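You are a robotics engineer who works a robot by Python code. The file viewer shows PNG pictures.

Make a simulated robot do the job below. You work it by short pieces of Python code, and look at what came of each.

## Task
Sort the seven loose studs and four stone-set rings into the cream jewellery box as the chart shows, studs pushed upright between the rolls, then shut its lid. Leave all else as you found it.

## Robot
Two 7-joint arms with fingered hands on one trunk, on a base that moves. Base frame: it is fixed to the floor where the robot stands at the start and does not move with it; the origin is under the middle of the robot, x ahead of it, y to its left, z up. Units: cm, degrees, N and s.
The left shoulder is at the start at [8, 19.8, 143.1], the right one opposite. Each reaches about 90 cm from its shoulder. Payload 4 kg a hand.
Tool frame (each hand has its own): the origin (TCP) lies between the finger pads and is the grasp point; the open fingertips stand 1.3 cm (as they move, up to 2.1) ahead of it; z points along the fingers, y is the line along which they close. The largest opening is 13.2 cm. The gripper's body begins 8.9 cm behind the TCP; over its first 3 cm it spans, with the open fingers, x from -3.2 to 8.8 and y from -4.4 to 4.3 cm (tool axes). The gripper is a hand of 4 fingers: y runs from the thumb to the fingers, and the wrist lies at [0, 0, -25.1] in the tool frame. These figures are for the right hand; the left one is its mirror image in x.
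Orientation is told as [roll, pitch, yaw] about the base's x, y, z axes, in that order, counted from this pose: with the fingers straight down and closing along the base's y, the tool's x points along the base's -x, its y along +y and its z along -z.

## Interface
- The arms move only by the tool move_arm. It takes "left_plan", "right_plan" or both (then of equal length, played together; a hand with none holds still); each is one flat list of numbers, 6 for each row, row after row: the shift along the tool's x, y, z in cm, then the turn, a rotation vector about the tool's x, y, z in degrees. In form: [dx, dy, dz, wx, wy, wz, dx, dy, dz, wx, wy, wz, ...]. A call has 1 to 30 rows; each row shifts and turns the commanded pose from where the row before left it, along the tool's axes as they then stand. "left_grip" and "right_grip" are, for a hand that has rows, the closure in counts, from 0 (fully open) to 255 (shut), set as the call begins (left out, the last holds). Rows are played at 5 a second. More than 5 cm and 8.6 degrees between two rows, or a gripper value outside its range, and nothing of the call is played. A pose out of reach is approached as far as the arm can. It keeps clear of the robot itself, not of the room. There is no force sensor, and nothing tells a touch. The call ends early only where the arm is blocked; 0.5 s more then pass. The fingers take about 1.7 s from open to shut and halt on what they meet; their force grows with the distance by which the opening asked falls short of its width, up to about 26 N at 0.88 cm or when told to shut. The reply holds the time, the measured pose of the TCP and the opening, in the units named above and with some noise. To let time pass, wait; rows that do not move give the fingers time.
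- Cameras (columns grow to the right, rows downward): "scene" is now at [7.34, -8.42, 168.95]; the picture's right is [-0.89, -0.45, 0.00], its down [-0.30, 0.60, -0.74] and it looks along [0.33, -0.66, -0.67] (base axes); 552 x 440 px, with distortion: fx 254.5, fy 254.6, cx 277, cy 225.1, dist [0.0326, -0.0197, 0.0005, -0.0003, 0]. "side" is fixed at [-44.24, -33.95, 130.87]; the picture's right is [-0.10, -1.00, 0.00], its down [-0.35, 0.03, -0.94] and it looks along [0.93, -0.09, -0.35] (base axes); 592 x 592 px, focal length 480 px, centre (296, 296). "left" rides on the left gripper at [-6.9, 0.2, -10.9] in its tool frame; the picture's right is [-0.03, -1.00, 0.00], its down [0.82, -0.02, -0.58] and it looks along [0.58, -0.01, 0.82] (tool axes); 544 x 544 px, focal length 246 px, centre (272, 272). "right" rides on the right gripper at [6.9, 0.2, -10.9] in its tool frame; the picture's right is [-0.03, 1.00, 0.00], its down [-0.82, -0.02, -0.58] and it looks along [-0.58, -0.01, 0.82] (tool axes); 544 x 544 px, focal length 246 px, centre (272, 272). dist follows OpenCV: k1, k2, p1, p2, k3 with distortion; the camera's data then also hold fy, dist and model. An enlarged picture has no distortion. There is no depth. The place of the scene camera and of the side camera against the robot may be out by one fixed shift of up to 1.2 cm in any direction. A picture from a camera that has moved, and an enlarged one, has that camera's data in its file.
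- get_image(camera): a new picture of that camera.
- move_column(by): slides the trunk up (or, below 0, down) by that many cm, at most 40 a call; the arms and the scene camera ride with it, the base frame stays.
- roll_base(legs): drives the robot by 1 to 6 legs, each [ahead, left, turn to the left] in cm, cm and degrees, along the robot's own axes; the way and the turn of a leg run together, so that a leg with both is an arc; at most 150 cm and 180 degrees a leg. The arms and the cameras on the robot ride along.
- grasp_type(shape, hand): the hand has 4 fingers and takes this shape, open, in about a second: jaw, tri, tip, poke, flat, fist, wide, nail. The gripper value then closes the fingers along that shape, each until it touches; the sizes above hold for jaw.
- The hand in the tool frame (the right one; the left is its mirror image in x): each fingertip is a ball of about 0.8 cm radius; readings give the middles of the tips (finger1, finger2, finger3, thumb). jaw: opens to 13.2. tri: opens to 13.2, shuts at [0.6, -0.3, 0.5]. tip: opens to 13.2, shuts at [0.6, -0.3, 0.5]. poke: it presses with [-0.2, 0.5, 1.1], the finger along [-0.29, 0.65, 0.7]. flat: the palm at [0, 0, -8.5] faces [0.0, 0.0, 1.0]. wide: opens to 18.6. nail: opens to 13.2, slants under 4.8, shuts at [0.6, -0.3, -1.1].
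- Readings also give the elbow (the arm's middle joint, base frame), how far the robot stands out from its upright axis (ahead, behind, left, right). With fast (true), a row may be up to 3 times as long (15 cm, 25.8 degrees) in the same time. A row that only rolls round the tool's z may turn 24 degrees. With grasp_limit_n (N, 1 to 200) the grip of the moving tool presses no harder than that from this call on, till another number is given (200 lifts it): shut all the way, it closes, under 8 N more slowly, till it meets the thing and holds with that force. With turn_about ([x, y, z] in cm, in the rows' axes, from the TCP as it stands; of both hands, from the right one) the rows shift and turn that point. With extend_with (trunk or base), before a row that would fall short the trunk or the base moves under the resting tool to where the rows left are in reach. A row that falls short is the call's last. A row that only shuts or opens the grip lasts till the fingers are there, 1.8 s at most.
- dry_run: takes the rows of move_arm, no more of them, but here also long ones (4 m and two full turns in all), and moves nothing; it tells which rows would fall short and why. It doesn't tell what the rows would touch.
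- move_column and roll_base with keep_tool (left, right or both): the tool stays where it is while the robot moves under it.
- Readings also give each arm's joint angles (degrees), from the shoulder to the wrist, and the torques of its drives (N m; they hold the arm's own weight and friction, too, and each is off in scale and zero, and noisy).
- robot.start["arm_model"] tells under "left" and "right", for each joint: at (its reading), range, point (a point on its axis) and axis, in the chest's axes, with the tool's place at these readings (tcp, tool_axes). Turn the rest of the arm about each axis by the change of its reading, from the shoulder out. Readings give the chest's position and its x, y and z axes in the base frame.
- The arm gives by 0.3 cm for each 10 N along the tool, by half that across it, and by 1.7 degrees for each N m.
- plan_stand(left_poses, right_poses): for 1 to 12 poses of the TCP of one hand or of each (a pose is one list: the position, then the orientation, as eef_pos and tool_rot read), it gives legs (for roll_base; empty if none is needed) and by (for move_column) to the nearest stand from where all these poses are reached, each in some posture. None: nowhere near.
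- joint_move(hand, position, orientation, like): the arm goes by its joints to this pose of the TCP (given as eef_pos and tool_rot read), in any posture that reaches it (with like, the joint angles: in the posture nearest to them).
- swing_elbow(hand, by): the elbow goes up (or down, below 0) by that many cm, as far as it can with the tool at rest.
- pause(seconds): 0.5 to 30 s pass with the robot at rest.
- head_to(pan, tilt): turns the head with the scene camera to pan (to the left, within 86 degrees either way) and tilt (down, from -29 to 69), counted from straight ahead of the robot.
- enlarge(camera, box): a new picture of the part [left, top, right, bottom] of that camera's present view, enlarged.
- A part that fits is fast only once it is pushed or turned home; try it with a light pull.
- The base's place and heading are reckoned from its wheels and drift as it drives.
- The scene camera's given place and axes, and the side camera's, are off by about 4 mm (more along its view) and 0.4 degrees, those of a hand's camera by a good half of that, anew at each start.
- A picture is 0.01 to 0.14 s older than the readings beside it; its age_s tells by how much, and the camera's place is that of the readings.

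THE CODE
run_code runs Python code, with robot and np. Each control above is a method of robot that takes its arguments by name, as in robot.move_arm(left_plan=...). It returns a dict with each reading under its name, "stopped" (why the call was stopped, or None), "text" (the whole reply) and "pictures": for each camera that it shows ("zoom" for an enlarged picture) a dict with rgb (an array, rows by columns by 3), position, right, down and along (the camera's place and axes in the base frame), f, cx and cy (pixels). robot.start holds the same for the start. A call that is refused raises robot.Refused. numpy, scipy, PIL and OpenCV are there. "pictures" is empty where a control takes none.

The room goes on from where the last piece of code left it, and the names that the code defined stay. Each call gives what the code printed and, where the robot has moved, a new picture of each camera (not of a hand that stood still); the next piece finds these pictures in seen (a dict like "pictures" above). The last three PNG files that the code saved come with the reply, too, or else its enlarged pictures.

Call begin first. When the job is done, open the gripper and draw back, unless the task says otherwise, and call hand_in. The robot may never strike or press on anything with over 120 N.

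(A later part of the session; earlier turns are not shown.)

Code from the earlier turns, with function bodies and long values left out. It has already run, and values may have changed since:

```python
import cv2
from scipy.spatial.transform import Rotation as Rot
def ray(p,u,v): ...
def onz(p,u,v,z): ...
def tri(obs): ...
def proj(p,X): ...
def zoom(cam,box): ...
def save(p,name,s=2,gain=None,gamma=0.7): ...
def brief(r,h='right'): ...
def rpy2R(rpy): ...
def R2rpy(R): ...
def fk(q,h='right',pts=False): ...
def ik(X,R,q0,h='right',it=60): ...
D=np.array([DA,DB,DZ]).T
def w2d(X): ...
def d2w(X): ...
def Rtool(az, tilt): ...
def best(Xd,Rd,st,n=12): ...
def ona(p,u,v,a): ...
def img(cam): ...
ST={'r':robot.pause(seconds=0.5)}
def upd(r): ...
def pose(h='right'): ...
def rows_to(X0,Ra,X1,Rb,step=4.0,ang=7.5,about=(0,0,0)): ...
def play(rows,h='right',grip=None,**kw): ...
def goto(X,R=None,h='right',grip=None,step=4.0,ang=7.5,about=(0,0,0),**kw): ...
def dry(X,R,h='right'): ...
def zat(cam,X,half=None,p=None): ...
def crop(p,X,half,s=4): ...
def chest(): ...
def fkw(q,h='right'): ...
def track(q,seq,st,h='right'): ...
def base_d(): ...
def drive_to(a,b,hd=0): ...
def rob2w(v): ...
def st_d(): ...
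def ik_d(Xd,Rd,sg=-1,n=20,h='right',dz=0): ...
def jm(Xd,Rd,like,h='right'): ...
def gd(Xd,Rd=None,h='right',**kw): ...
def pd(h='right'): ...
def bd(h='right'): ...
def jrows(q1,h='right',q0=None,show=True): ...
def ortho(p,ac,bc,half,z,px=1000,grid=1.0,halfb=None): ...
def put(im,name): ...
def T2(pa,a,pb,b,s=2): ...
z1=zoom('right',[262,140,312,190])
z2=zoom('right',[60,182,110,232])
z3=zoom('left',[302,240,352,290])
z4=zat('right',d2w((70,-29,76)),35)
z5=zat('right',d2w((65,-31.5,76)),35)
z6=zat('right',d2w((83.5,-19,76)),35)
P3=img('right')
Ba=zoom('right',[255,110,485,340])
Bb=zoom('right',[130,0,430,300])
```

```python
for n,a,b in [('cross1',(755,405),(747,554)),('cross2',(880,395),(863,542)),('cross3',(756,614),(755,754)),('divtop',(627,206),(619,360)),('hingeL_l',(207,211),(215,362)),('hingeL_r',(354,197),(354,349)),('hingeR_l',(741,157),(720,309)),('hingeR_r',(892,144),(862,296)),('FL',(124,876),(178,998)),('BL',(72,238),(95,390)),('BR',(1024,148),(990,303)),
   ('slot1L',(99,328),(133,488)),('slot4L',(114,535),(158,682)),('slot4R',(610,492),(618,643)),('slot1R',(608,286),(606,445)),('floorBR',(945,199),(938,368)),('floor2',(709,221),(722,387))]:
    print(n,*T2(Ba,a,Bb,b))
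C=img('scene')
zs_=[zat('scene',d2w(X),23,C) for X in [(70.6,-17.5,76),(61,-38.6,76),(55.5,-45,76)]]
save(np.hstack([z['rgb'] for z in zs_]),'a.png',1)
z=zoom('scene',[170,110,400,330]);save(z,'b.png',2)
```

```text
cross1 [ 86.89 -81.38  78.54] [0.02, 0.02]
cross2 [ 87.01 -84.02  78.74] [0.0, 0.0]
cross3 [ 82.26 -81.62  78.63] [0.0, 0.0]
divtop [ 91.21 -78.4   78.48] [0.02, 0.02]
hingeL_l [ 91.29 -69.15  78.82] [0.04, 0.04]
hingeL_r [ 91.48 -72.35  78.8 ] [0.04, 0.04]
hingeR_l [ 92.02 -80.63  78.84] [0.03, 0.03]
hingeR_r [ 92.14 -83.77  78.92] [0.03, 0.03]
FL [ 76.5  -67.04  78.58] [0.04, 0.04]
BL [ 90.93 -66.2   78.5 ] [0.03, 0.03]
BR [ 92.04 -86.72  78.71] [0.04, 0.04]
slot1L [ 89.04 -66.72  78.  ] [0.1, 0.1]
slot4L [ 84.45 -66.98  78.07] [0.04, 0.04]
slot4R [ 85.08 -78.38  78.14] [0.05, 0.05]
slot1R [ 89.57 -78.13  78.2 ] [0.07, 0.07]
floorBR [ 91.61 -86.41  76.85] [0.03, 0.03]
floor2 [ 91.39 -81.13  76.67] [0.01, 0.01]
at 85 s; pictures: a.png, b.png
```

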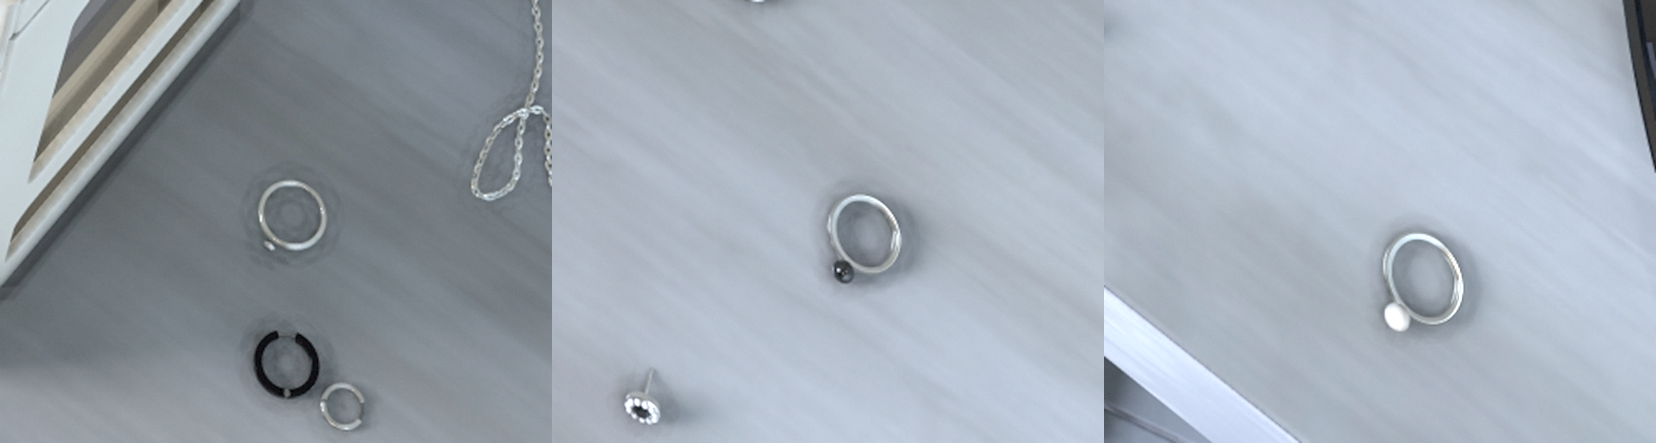

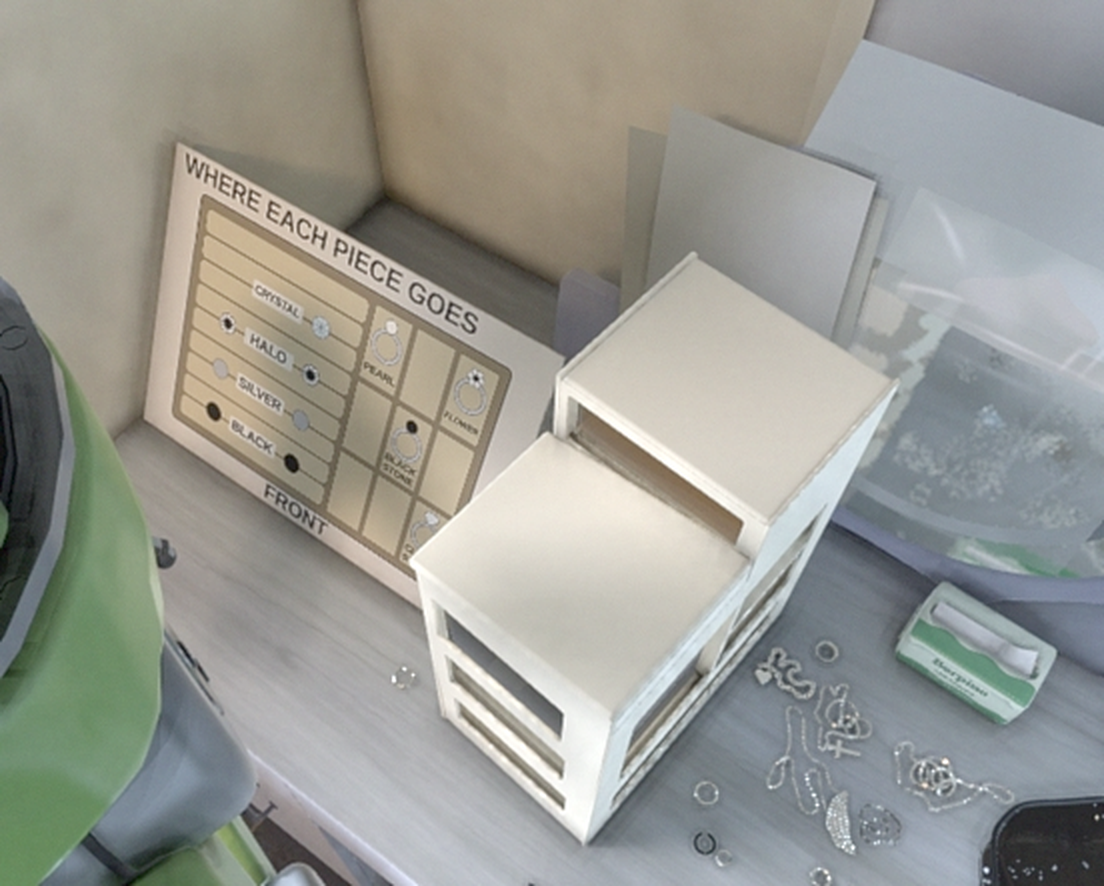

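```python
gd((80,-66,96),Rtool(0,27))
X,R=pd('left')
Rn=Rot.from_euler('z',100,degrees=True).as_matrix()@R
print(dry(d2w((50,24,102)),D@Rn,'left'))
r=gd((50,24,102),Rn,'left');bd('left')
L=img('left');save(L,'a.png',2)
z=zat('left',d2w((55,38,76)),40,L);save(z,'b.png',1)
```

```text
every row is in reach
left fingertips at the last pose, as now bent (base frame): [[55.4, 2.7, 101.6], [58.7, 3.9, 101.6], [53.6, 17.8, 101.6], [50.2, 16.5, 101.6]]
t 89.9 None left desk [ 49.88  23.92 102.12] x [0.816 0.578 0.   ] z [-0.002  0.003 -1.   ] w 13.17 [[-1.81, 7.44, 0.55], [1.86, 7.38, 0.5], [1.78, -7.39, 0.53], [-1.81, -7.4, 0.57]] q [72.6, -47.0, 71.7, 89.5, 117.1, 151.0, -10.7] chest 143.35
at 90 s; pictures: scene, right, left, side, a.png, b.png
```

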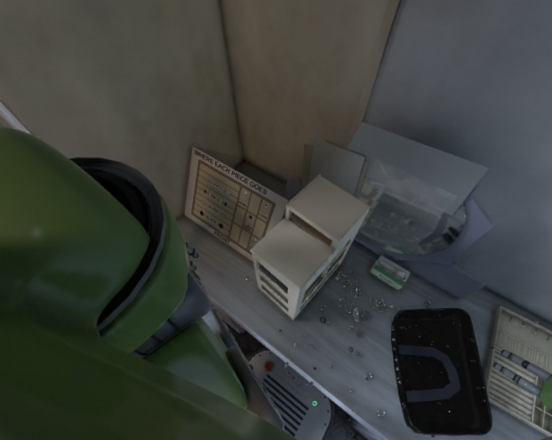

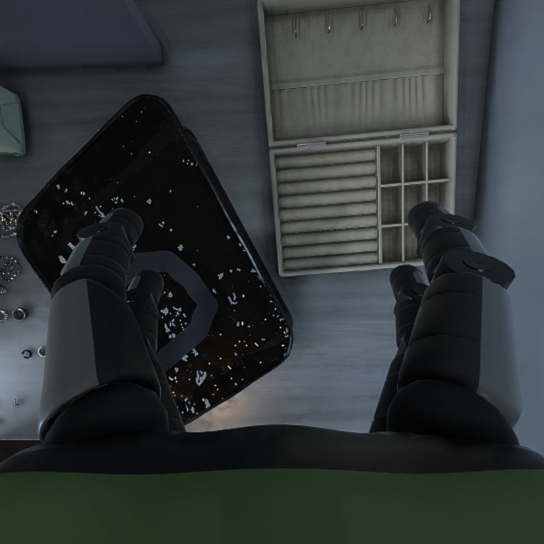

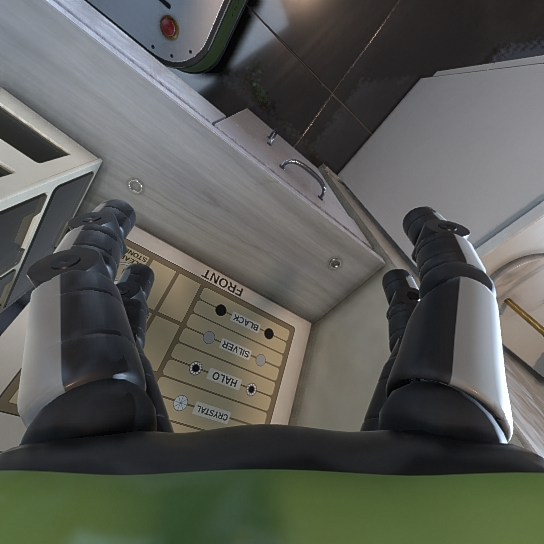

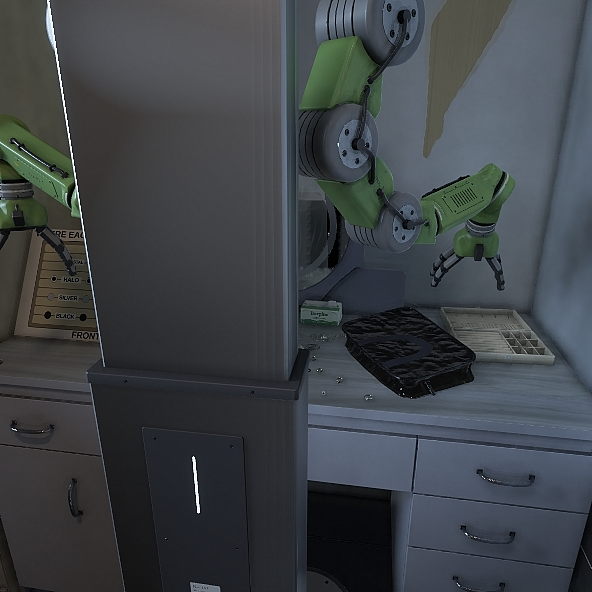

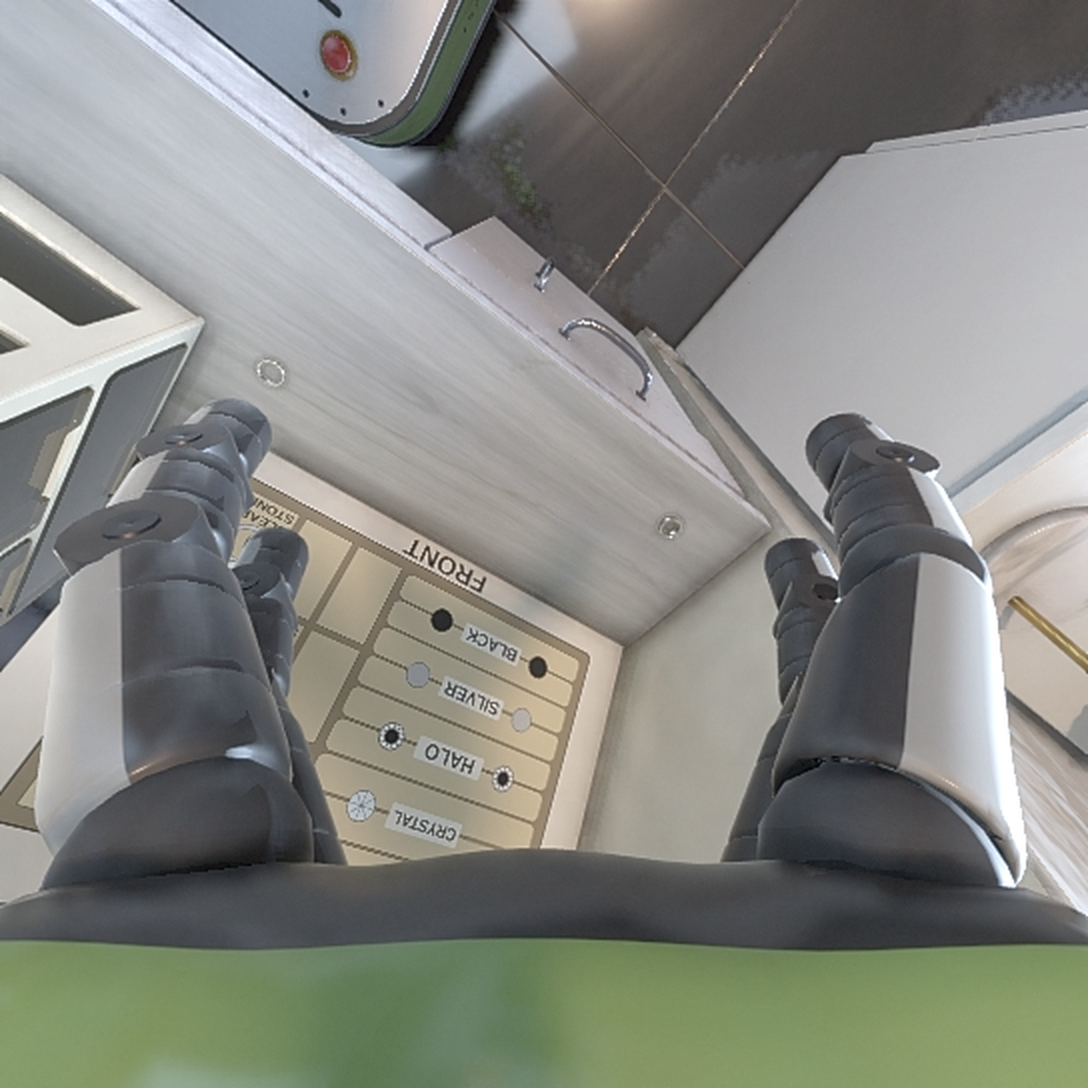

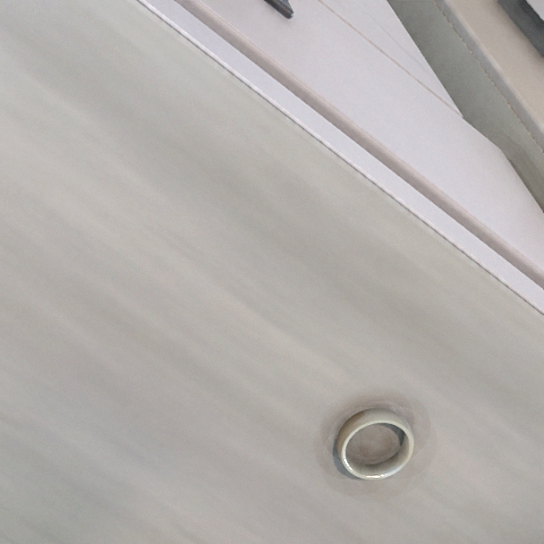

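```python
C=img('scene')
z=zoom('scene',[215,130,335,230]);save(z,'a.png',2)
upd(robot.head_to(pan=-10,tilt=50));C=img('scene')
z=zat('scene',d2w((92,-25,76)),60,C);save(z,'b.png',2)
upd(robot.head_to(pan=80,tilt=35));C=img('scene');save(C,'c.png',2)
```

```text
at 93 s; pictures: scene, side, a.png, b.png, c.png
```

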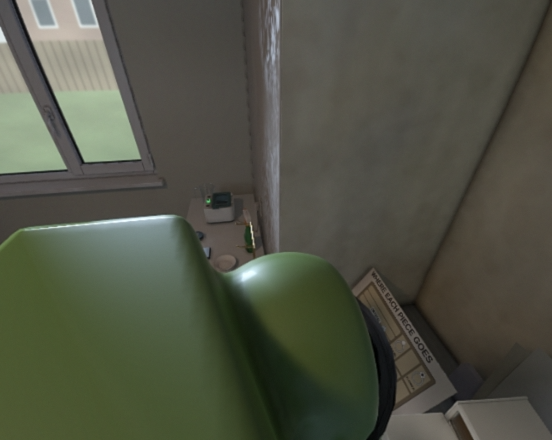

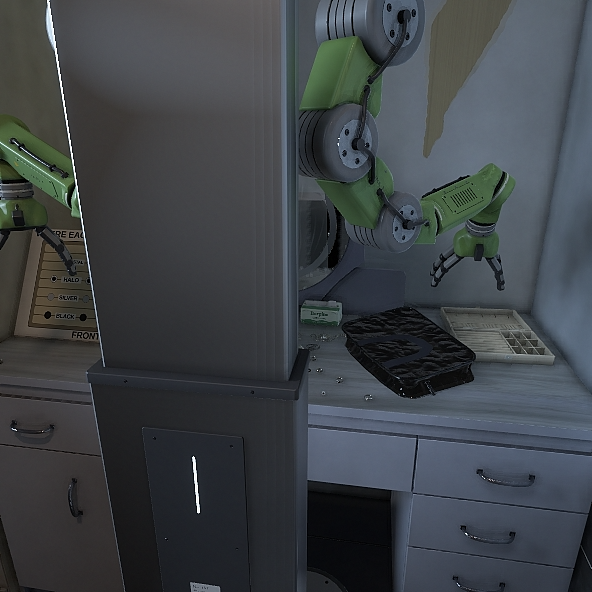

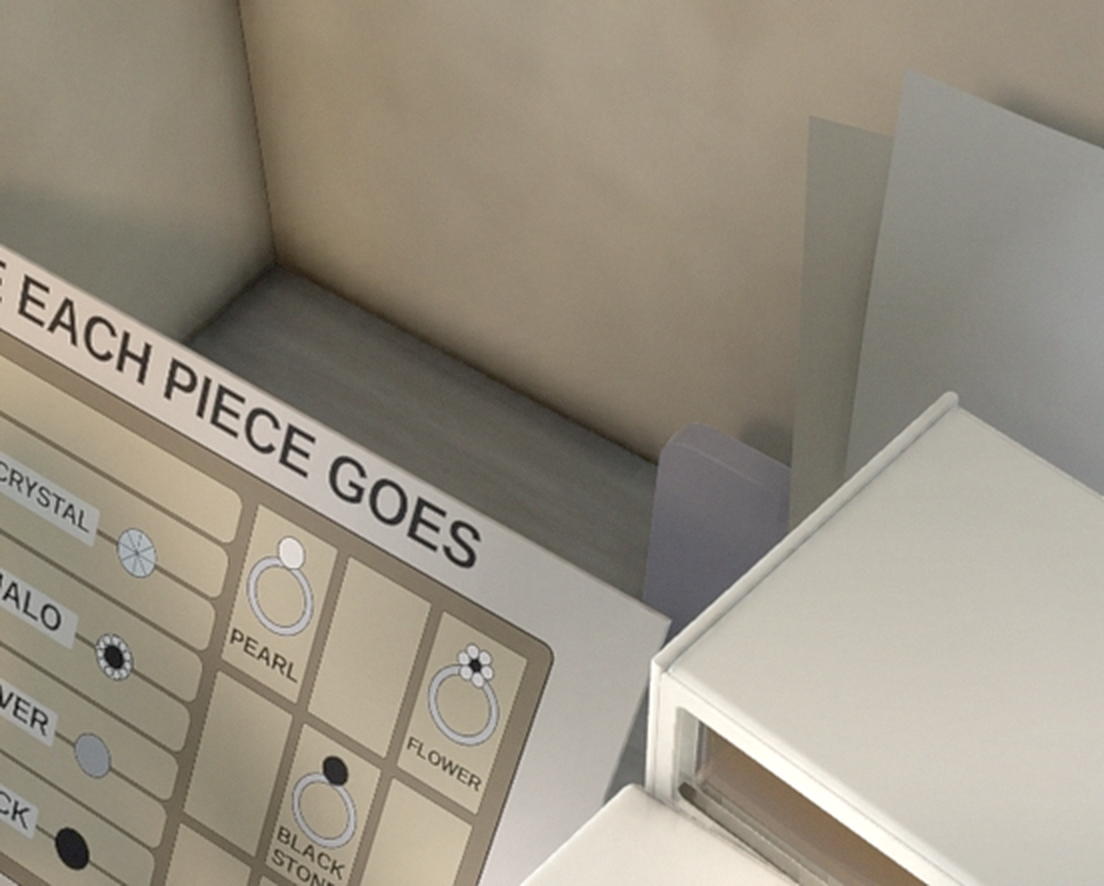

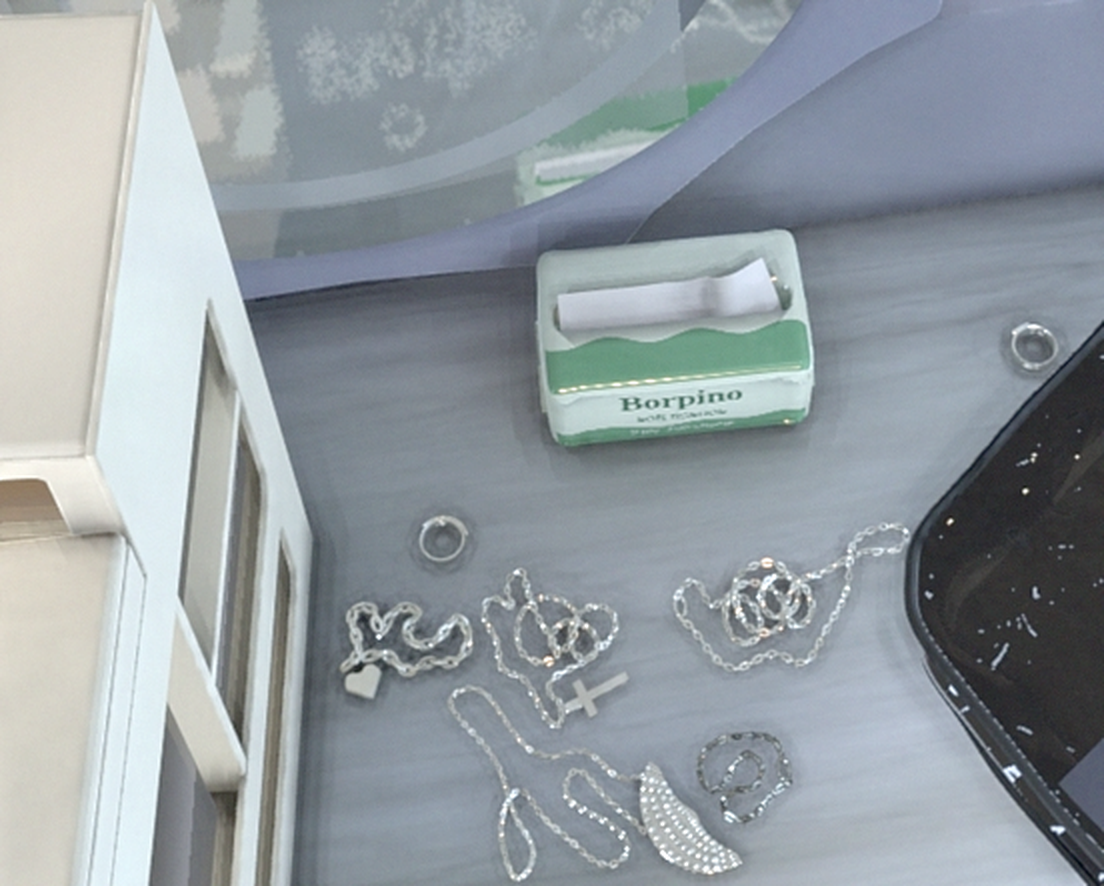

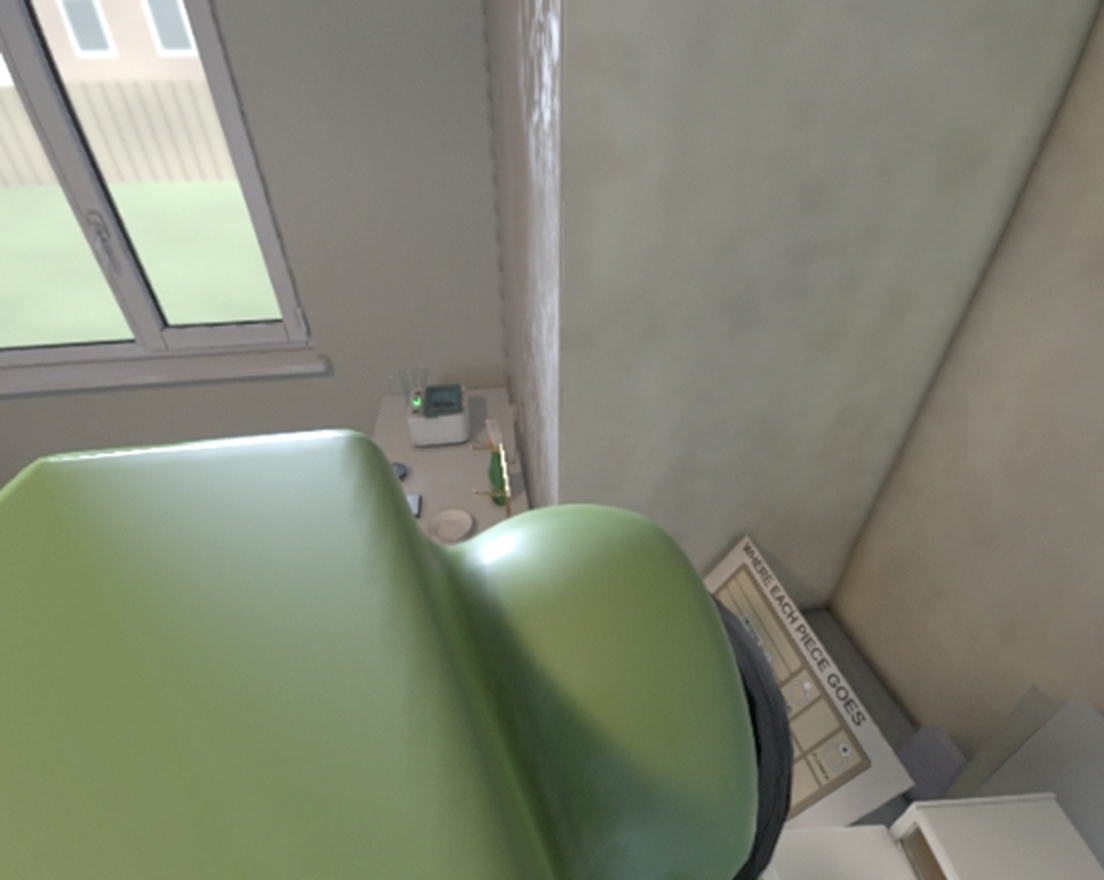

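```python
upd(robot.head_to(pan=-20,tilt=55))
print(dry(d2w((90,-38,92)),D@Rtool(0,8)))
gd((90,-38,92),Rtool(0,8));bd()
P4=img('right');save(P4,'a.png',2)
z=zoom('right',[120,20,320,220]);save(z,'b.png',2)
```

```text
every row is in reach
right fingertips at the last pose, as now bent (base frame): [[77.0, -67.5, 91.6], [73.6, -66.5, 91.1], [77.5, -52.3, 91.2], [80.9, -53.2, 91.7]]
t 97.8 None right desk [ 90.22 -37.6   91.8 ] x [ 0.989 -0.009  0.146] z [ 0.146 -0.003 -0.989] w 13.12 [[1.81, 7.44, 0.5], [-1.8, 7.38, 0.54], [-1.83, -7.42, 0.46], [1.77, -7.44, 0.47]] q [-4.9, -5.1, 54.5, 44.8, 31.6, -103.6, 128.2] chest 142.92
at 98 s; pictures: scene, right, side, a.png, b.png
```

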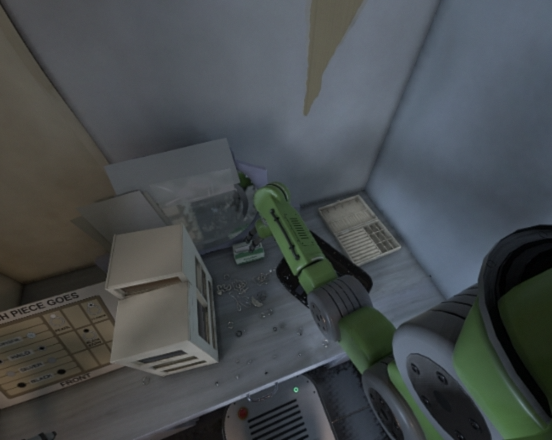

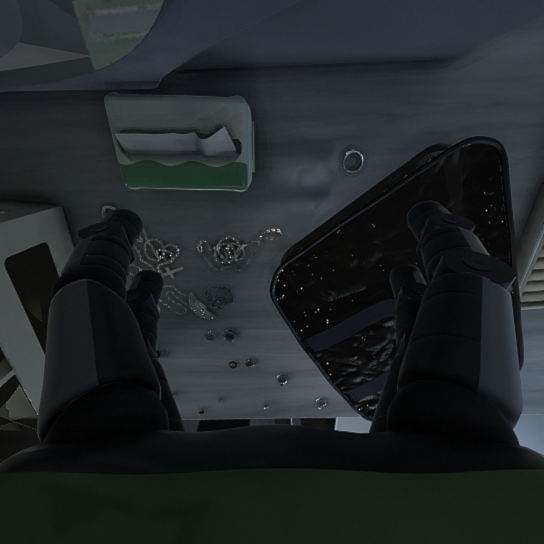

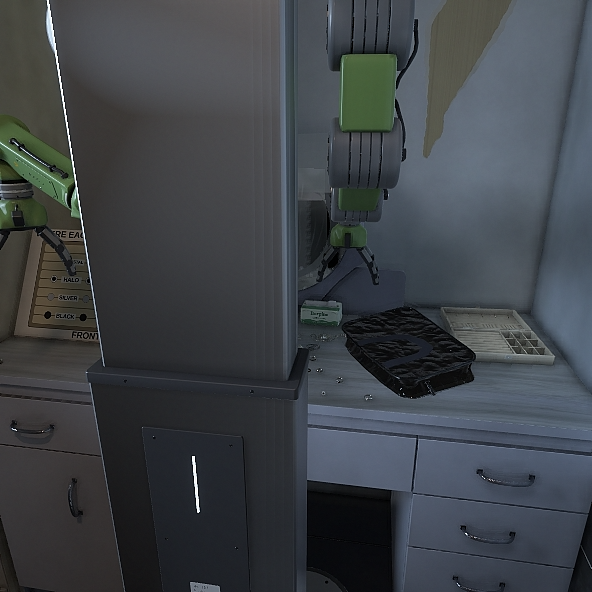

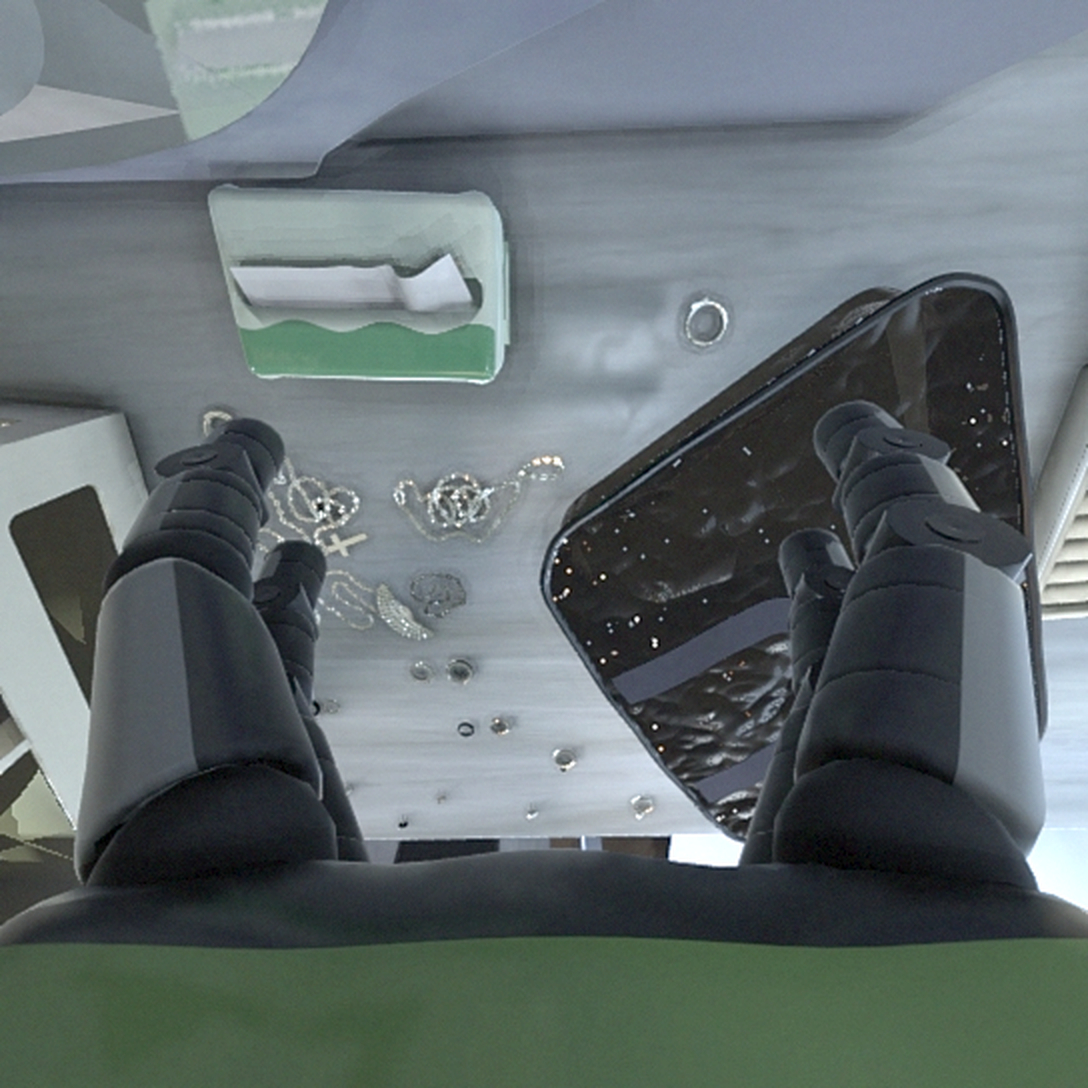

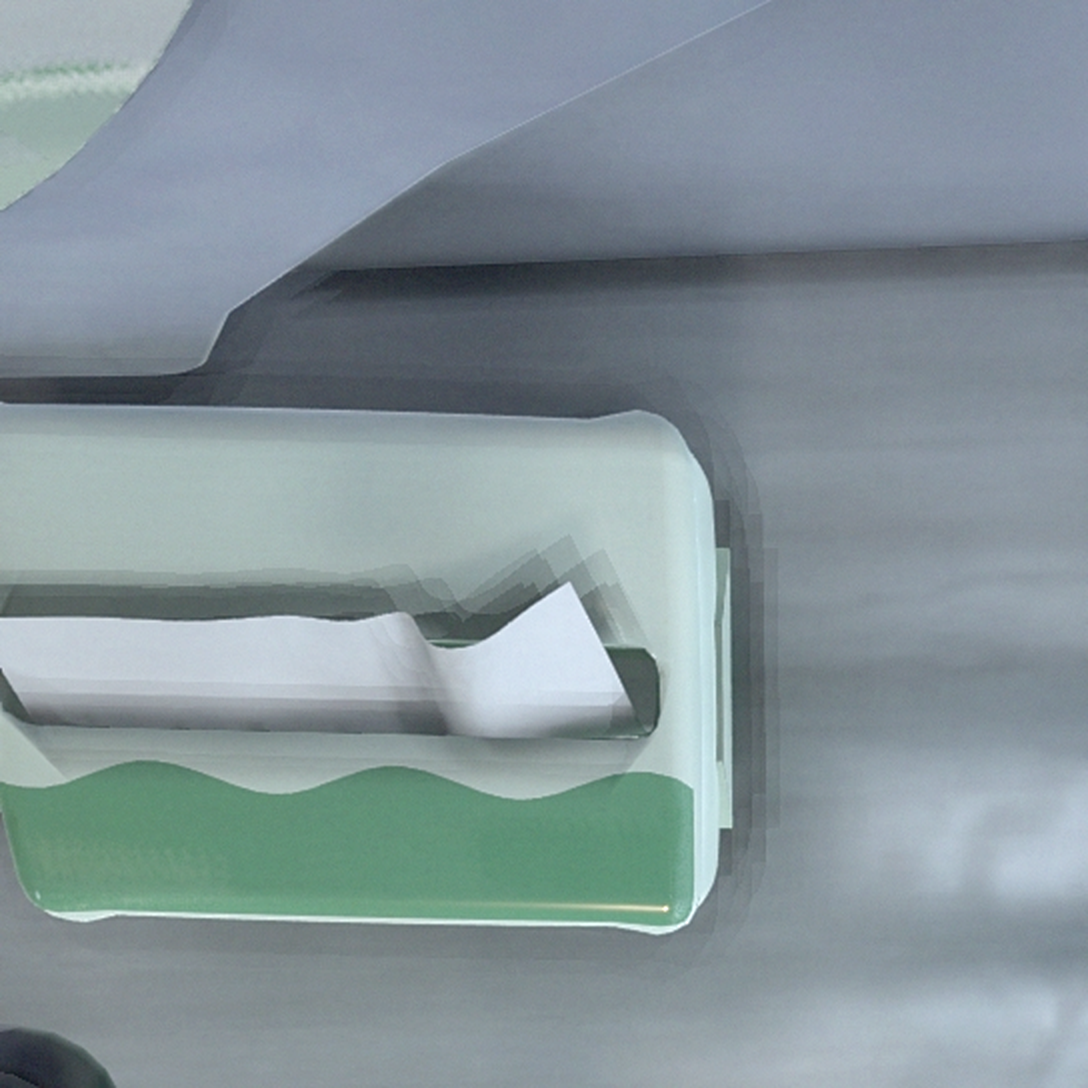

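```python
z=zoom('scene',[385,240,477,314]);save(z,'a.png',2);print(w2d(onz(img('scene'),430,276,76)))
```

```text
[ 63.0816993  -92.93673314  76.        ]
at 98 s; pictures: a.png
```

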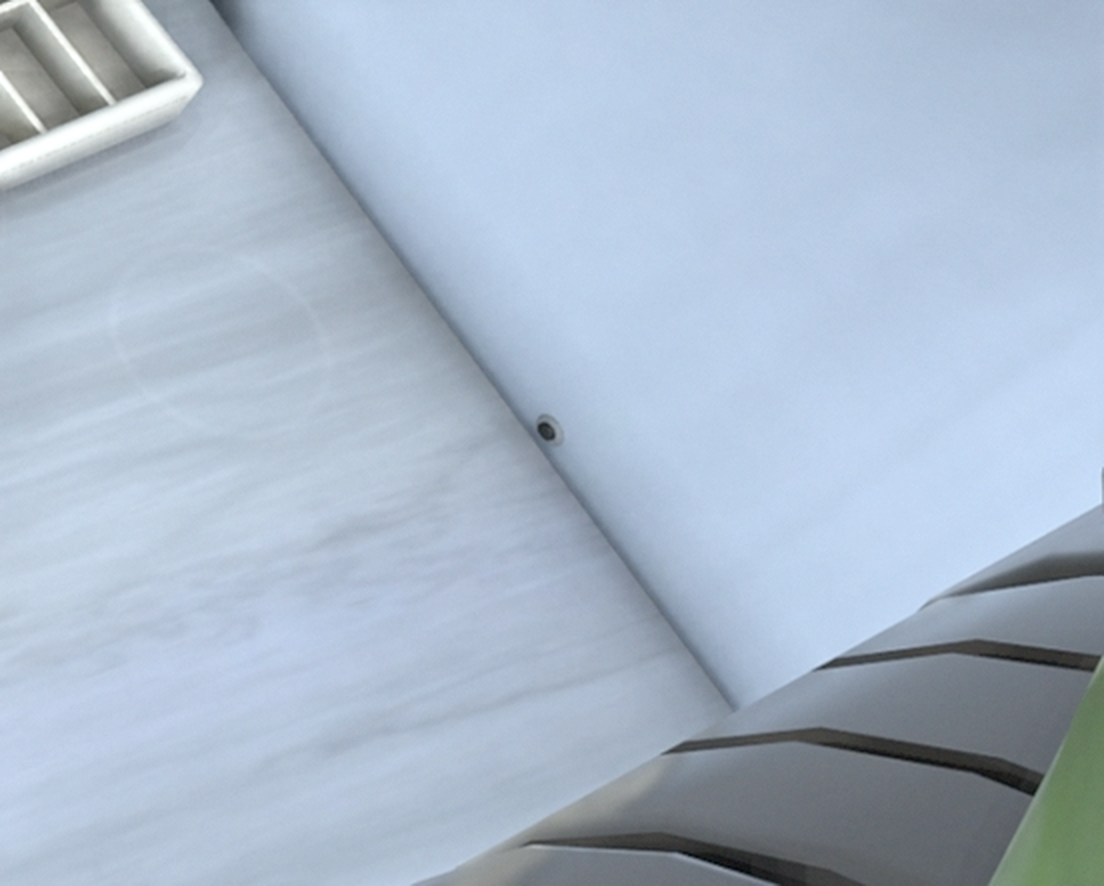

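```python
gd((84,-45,95),Rtool(0,25));
for X,R in [((80,20,116),Rtool(20,60)),((85,22,116),Rtool(20,50)),((60,20,116),Rtool(30,70))]:
    print(ik_d(X,R,1,h='left')[:3],ik_d(X,R,-1,h='left')[:3])
bd('left')
```

```text
[] [(25, [39, -31, 39, 122, 43, -85, -82]), (21, [39, -27, 32, 126, 43, -87, -80]), (17, [39, -49, 63, 106, 40, -74, -89])]
[(6, [35, -11, 36, 112, 158, 106, 46])] [(29, [35, -5, 26, 118, 47, -109, -65]), (28, [35, -31, 67, 91, 40, -93, -75]), (8, [35, 15, -11, 139, 50, -115, -61])]
[(2, [102, -64, 37, 135, -144, 97, -7])] [(5, [102, -57, 28, 140, 95, -98, -125]), (5, [102, -57, 28, 140, 95, -98, -125]), (5, [102, -57, 28, 140, 95, -98, -125])]
t 99.4 None left desk [ 49.86  23.93 102.1 ] x [ 0.817  0.576 -0.   ] z [-0.001  0.001 -1.   ] w 13.17 [[-1.81, 7.44, 0.55], [1.86, 7.38, 0.5], [1.78, -7.39, 0.53], [-1.81, -7.4, 0.57]] q [72.6, -47.7, 73.3, 89.0, 116.3, 152.1, -11.6] chest 142.79
at 99 s; pictures: scene, right, side
```

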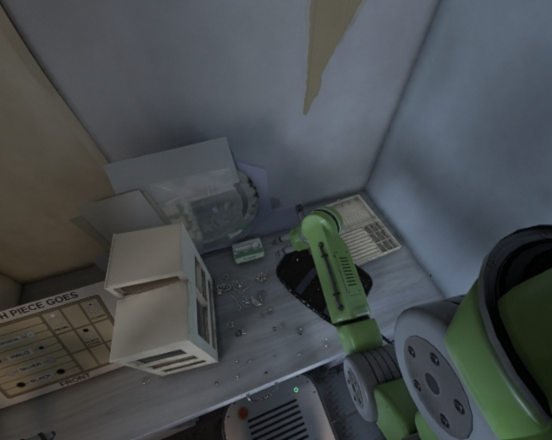

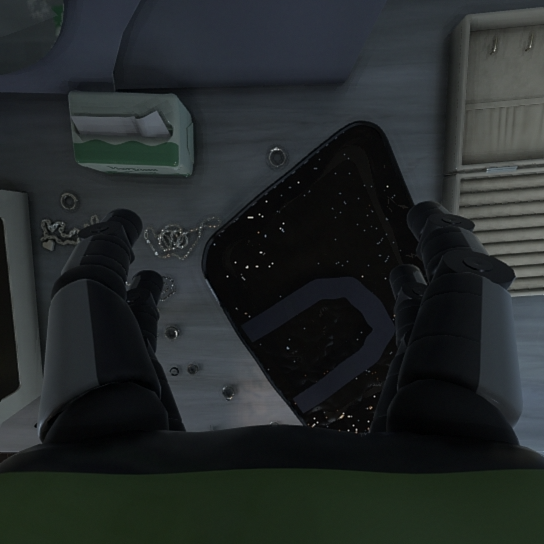

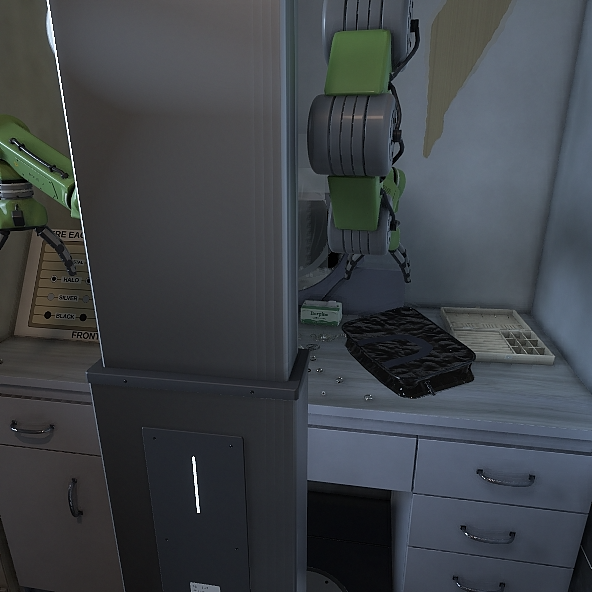

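```python
drive_to(24,-15)
drive_to(1,-6)
upd(robot.grasp_type(shape='nail',hand='right'))
def grip(g,h='right',wait=0.6,**kw):
    r=upd(robot.move_arm(**{h+'_plan':[0]*6,h+'_grip':int(g)},**kw))
    if wait: r=upd(robot.pause(seconds=max(.5,wait)))
    return r
grip(222);bd()
def tipsW(h='right'):
    X,R=pose(h);return np.array([X+R@np.array(t) for t in ST['r'][h+'_fingertips']])
def bright(p,s=2,gamma=.6):
    im=p['rgb'].astype(float)/255;g=min(3,0.95/max(np.percentile(im,99.5),.05))
    im=(np.clip(im*g,0,1)**gamma*255).astype(np.uint8)
    return cv2.resize(im,None,fx=s,fy=s,interpolation=cv2.INTER_CUBIC)
def ball(im,p,X,r,s=2,col=(255,0,0)):
    d=X-p['position'];n=np.linalg.norm(d);d=d/n;e1=np.cross(d,[0.3,0.5,1]);e1/=np.linalg.norm(e1);e2=np.cross(d,e1)
    c=X-d*r*r/n;rr=r*np.sqrt(1-(r/n)**2)
    pts=np.array([proj(p,c+rr*(np.cos(t)*e1+np.sin(t)*e2))*s for t in np.linspace(0,2*np.pi,60)])
    cv2.polylines(im,[np.round(pts*16).astype(np.int32)],True,col,1,cv2.LINE_AA,4)
z=zoom('right',[197,190,347,340]);im=bright(z)
for t in tipsW(): ball(im,z,t,0.8)
put(im,'a.png')
X,R=pose();print(R.T@(z['position']-X),R.T@z['along'],R.T@z['right'])
```

```text
base [ 23.77 -14.74] 0.0 None
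base [ 1.59 -6.41] -0.2 None
t 108.0 None right desk [ 51.66 -29.7   95.16] x [ 0.909 -0.002  0.416] z [ 0.416  0.001 -0.909] w 1.62 [[1.76, 1.56, -1.08], [-1.83, 1.57, -1.09], [-1.78, -1.6, -1.08], [1.84, -1.68, -1.06]] q [7.0, -35.0, 60.8, 75.9, 30.6, -92.2, 110.5] chest 142.85
[  6.74898727   0.35435799 -10.96646257] [-0.5763263  -0.01679724  0.81707514] [-0.02608074  0.99966403  0.00226202]
at 108 s; pictures: scene, right, left, side, a.png
```

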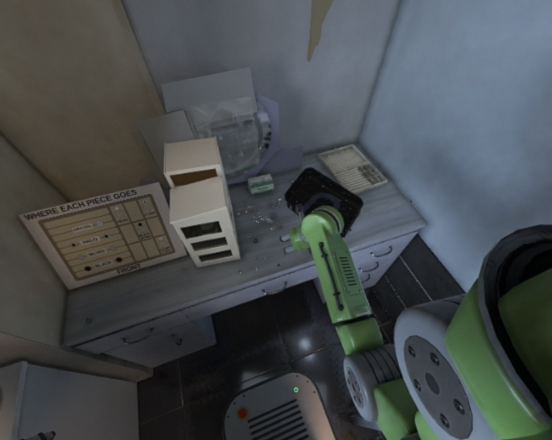

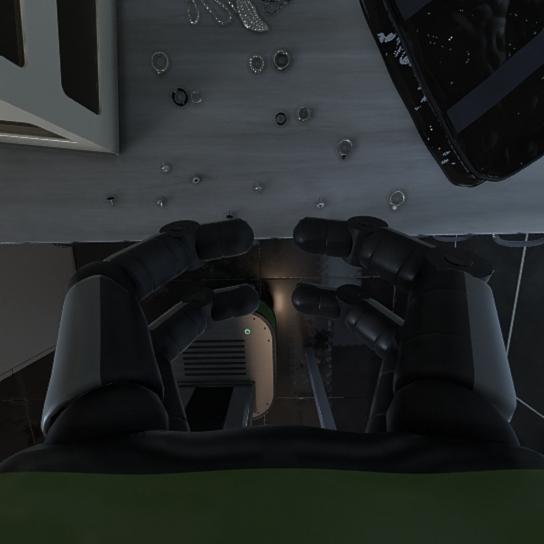

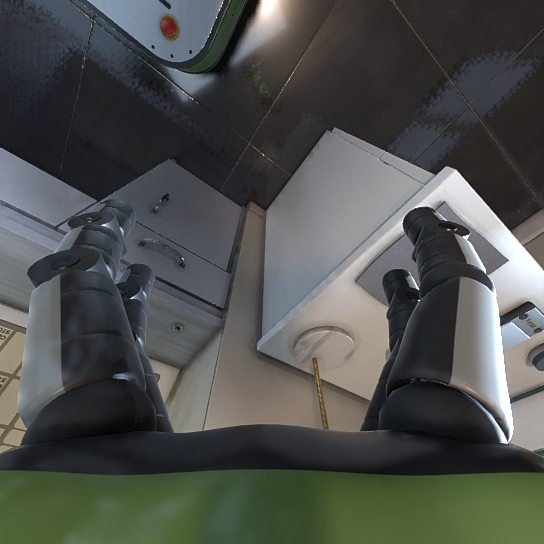

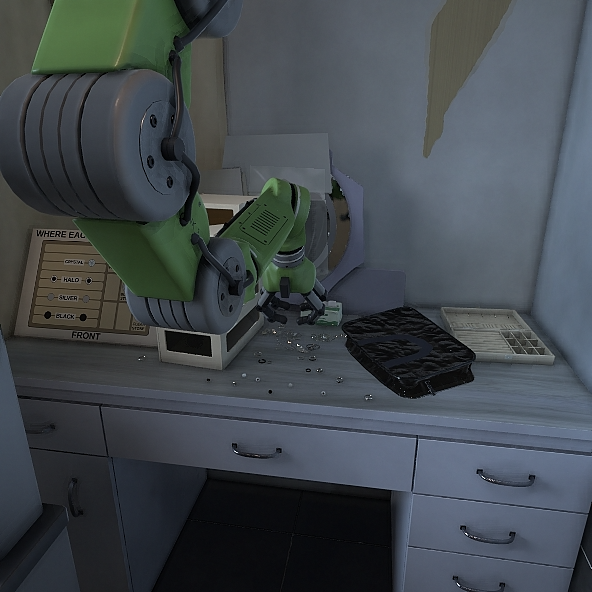

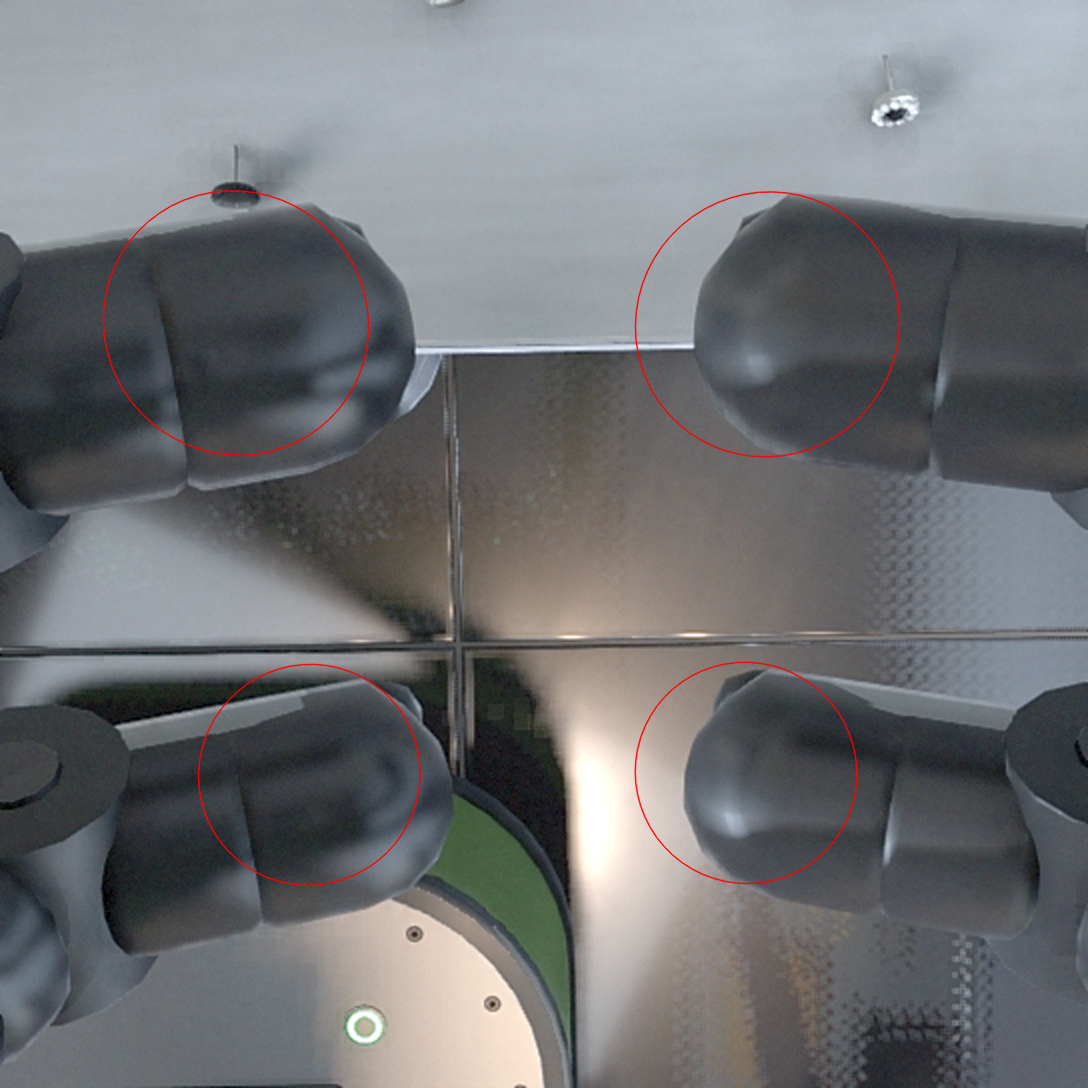

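```python
for i in range(6):
    r=upd(robot.pause(seconds=0.5));X,R=pose();p=img('right')
    print(w2d(X).round(2),w2d(p['position']).round(2),(R.T@(p['position']-X)).round(2),(R.T@p['along']).round(4),(R.T@p['right']).round(4),r['right_fingertips'][1:3])
g=robot.get_image(camera='right');print(g.keys())
p=robot.start['pictures']['right'];R=rpy2R(robot.start['right_tool_rot']);X=np.array(robot.start['right_eef_pos'])
print((R.T@(p['position']-X)).round(2),(R.T@p['along']).round(4),(R.T@p['right']).round(4))
```

```text
[ 51.66 -29.7   95.16] [ 53.23 -30.08 107.94] [  6.75   0.35 -10.97] [-0.5763 -0.0168  0.8171] [-0.026   0.9997  0.0022] [[-1.83, 1.57, -1.09], [-1.78, -1.6, -1.08]]
[ 51.66 -29.7   95.15] [ 53.23 -30.08 107.94] [  6.75   0.35 -10.98] [-0.5763 -0.0168  0.8171] [-0.0261  0.9997  0.0023] [[-1.83, 1.57, -1.09], [-1.78, -1.6, -1.08]]
[ 51.66 -29.7   95.16] [ 53.23 -30.08 107.94] [  6.75   0.35 -10.97] [-0.5763 -0.0168  0.8171] [-0.0261  0.9997  0.0023] [[-1.83, 1.57, -1.09], [-1.78, -1.6, -1.08]]
[ 51.66 -29.7   95.16] [ 53.23 -30.08 107.94] [  6.75   0.35 -10.97] [-0.5763 -0.0168  0.8171] [-0.0261  0.9997  0.0023] [[-1.83, 1.57, -1.09], [-1.78, -1.6, -1.08]]
[ 51.66 -29.7   95.16] [ 53.23 -30.08 107.94] [  6.75   0.35 -10.97] [-0.5763 -0.0168  0.8171] [-0.0261  0.9997  0.0023] [[-1.83, 1.57, -1.09], [-1.78, -1.6, -1.08]]
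[ 51.66 -29.7   95.15] [ 53.23 -30.08 107.94] [  6.75   0.35 -10.98] [-0.5763 -0.0168  0.8171] [-0.026   0.9997  0.0022] [[-1.83, 1.57, -1.09], [-1.78, -1.6, -1.08]]
dict_keys(['stopped', 'text', 'taken', 'pictures'])
[  7.     0.11 -10.81] [-0.5768 -0.0149  0.8167] [-2.570e-02  9.997e-01  2.000e-04]
at 111 s; pictures: scene, side
```

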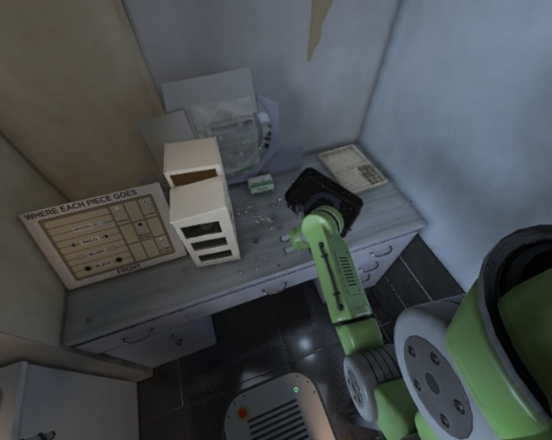

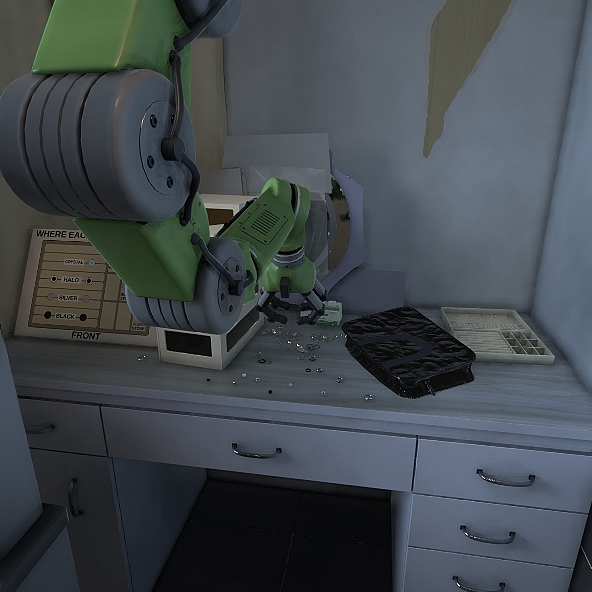

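```python
al=np.array([-0.5765,-0.0155,0.8170]);al/=np.linalg.norm(al);ri=np.array([-0.0259,0.9997,0.001]);ri-=al*(ri@al);ri/=np.linalg.norm(ri);dn=np.cross(al,ri)
MC=np.array([ri,dn,al]).T;CT=np.array([6.9,0.2,-10.9])
def tool_of(p):
    Rc=np.array([p['right'],p['down'],p['along']]).T;U,_,Vt=np.linalg.svd(Rc);R=U@Vt@MC.T
    return np.array(p['position'])-R@CT,R
_pose_read=pose
def pose(h='right'):
    if h=='right': return tool_of(img('right'))
    return _pose_read(h)
print(pd(),w2d(_pose_read()[0]))
for dz in (-15,-22,-28):
    print(dz,ik_d((52,-24.2,79),Rtool(0,65),-1,dz=dz)[:3])
```

```text
(array([ 51.49448472, -29.83923828,  95.15736307]), array([[ 9.09169036e-01, -6.82578091e-04,  4.16426702e-01],
       [-1.85543373e-03, -9.99995370e-01,  2.41177610e-03],
       [ 4.16423128e-01, -2.96536430e-03, -9.09166093e-01]])) [ 51.65765816 -29.70208836  95.15      ]
-15 [(30, [-5, -36, 23, 96, -9, -21, 111]), (28, [-5, -38, 27, 93, -10, -20, 111]), (15, [-5, -51, 52, 75, -18, -14, 116])]
-22 [(26, [-5, -27, 4, 121, 2, -38, 109]), (26, [-5, -28, 4, 121, 2, -38, 109]), (13, [-5, -19, -13, 130, 2, -39, 109])]
-28 [(27, [-5, -38, 25, 120, 6, -48, 110]), (24, [-5, -35, 19, 123, 7, -50, 110]), (20, [-5, -30, 12, 127, 7, -51, 110])]
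at 111 s; pictures: none, as the robot has not moved
```

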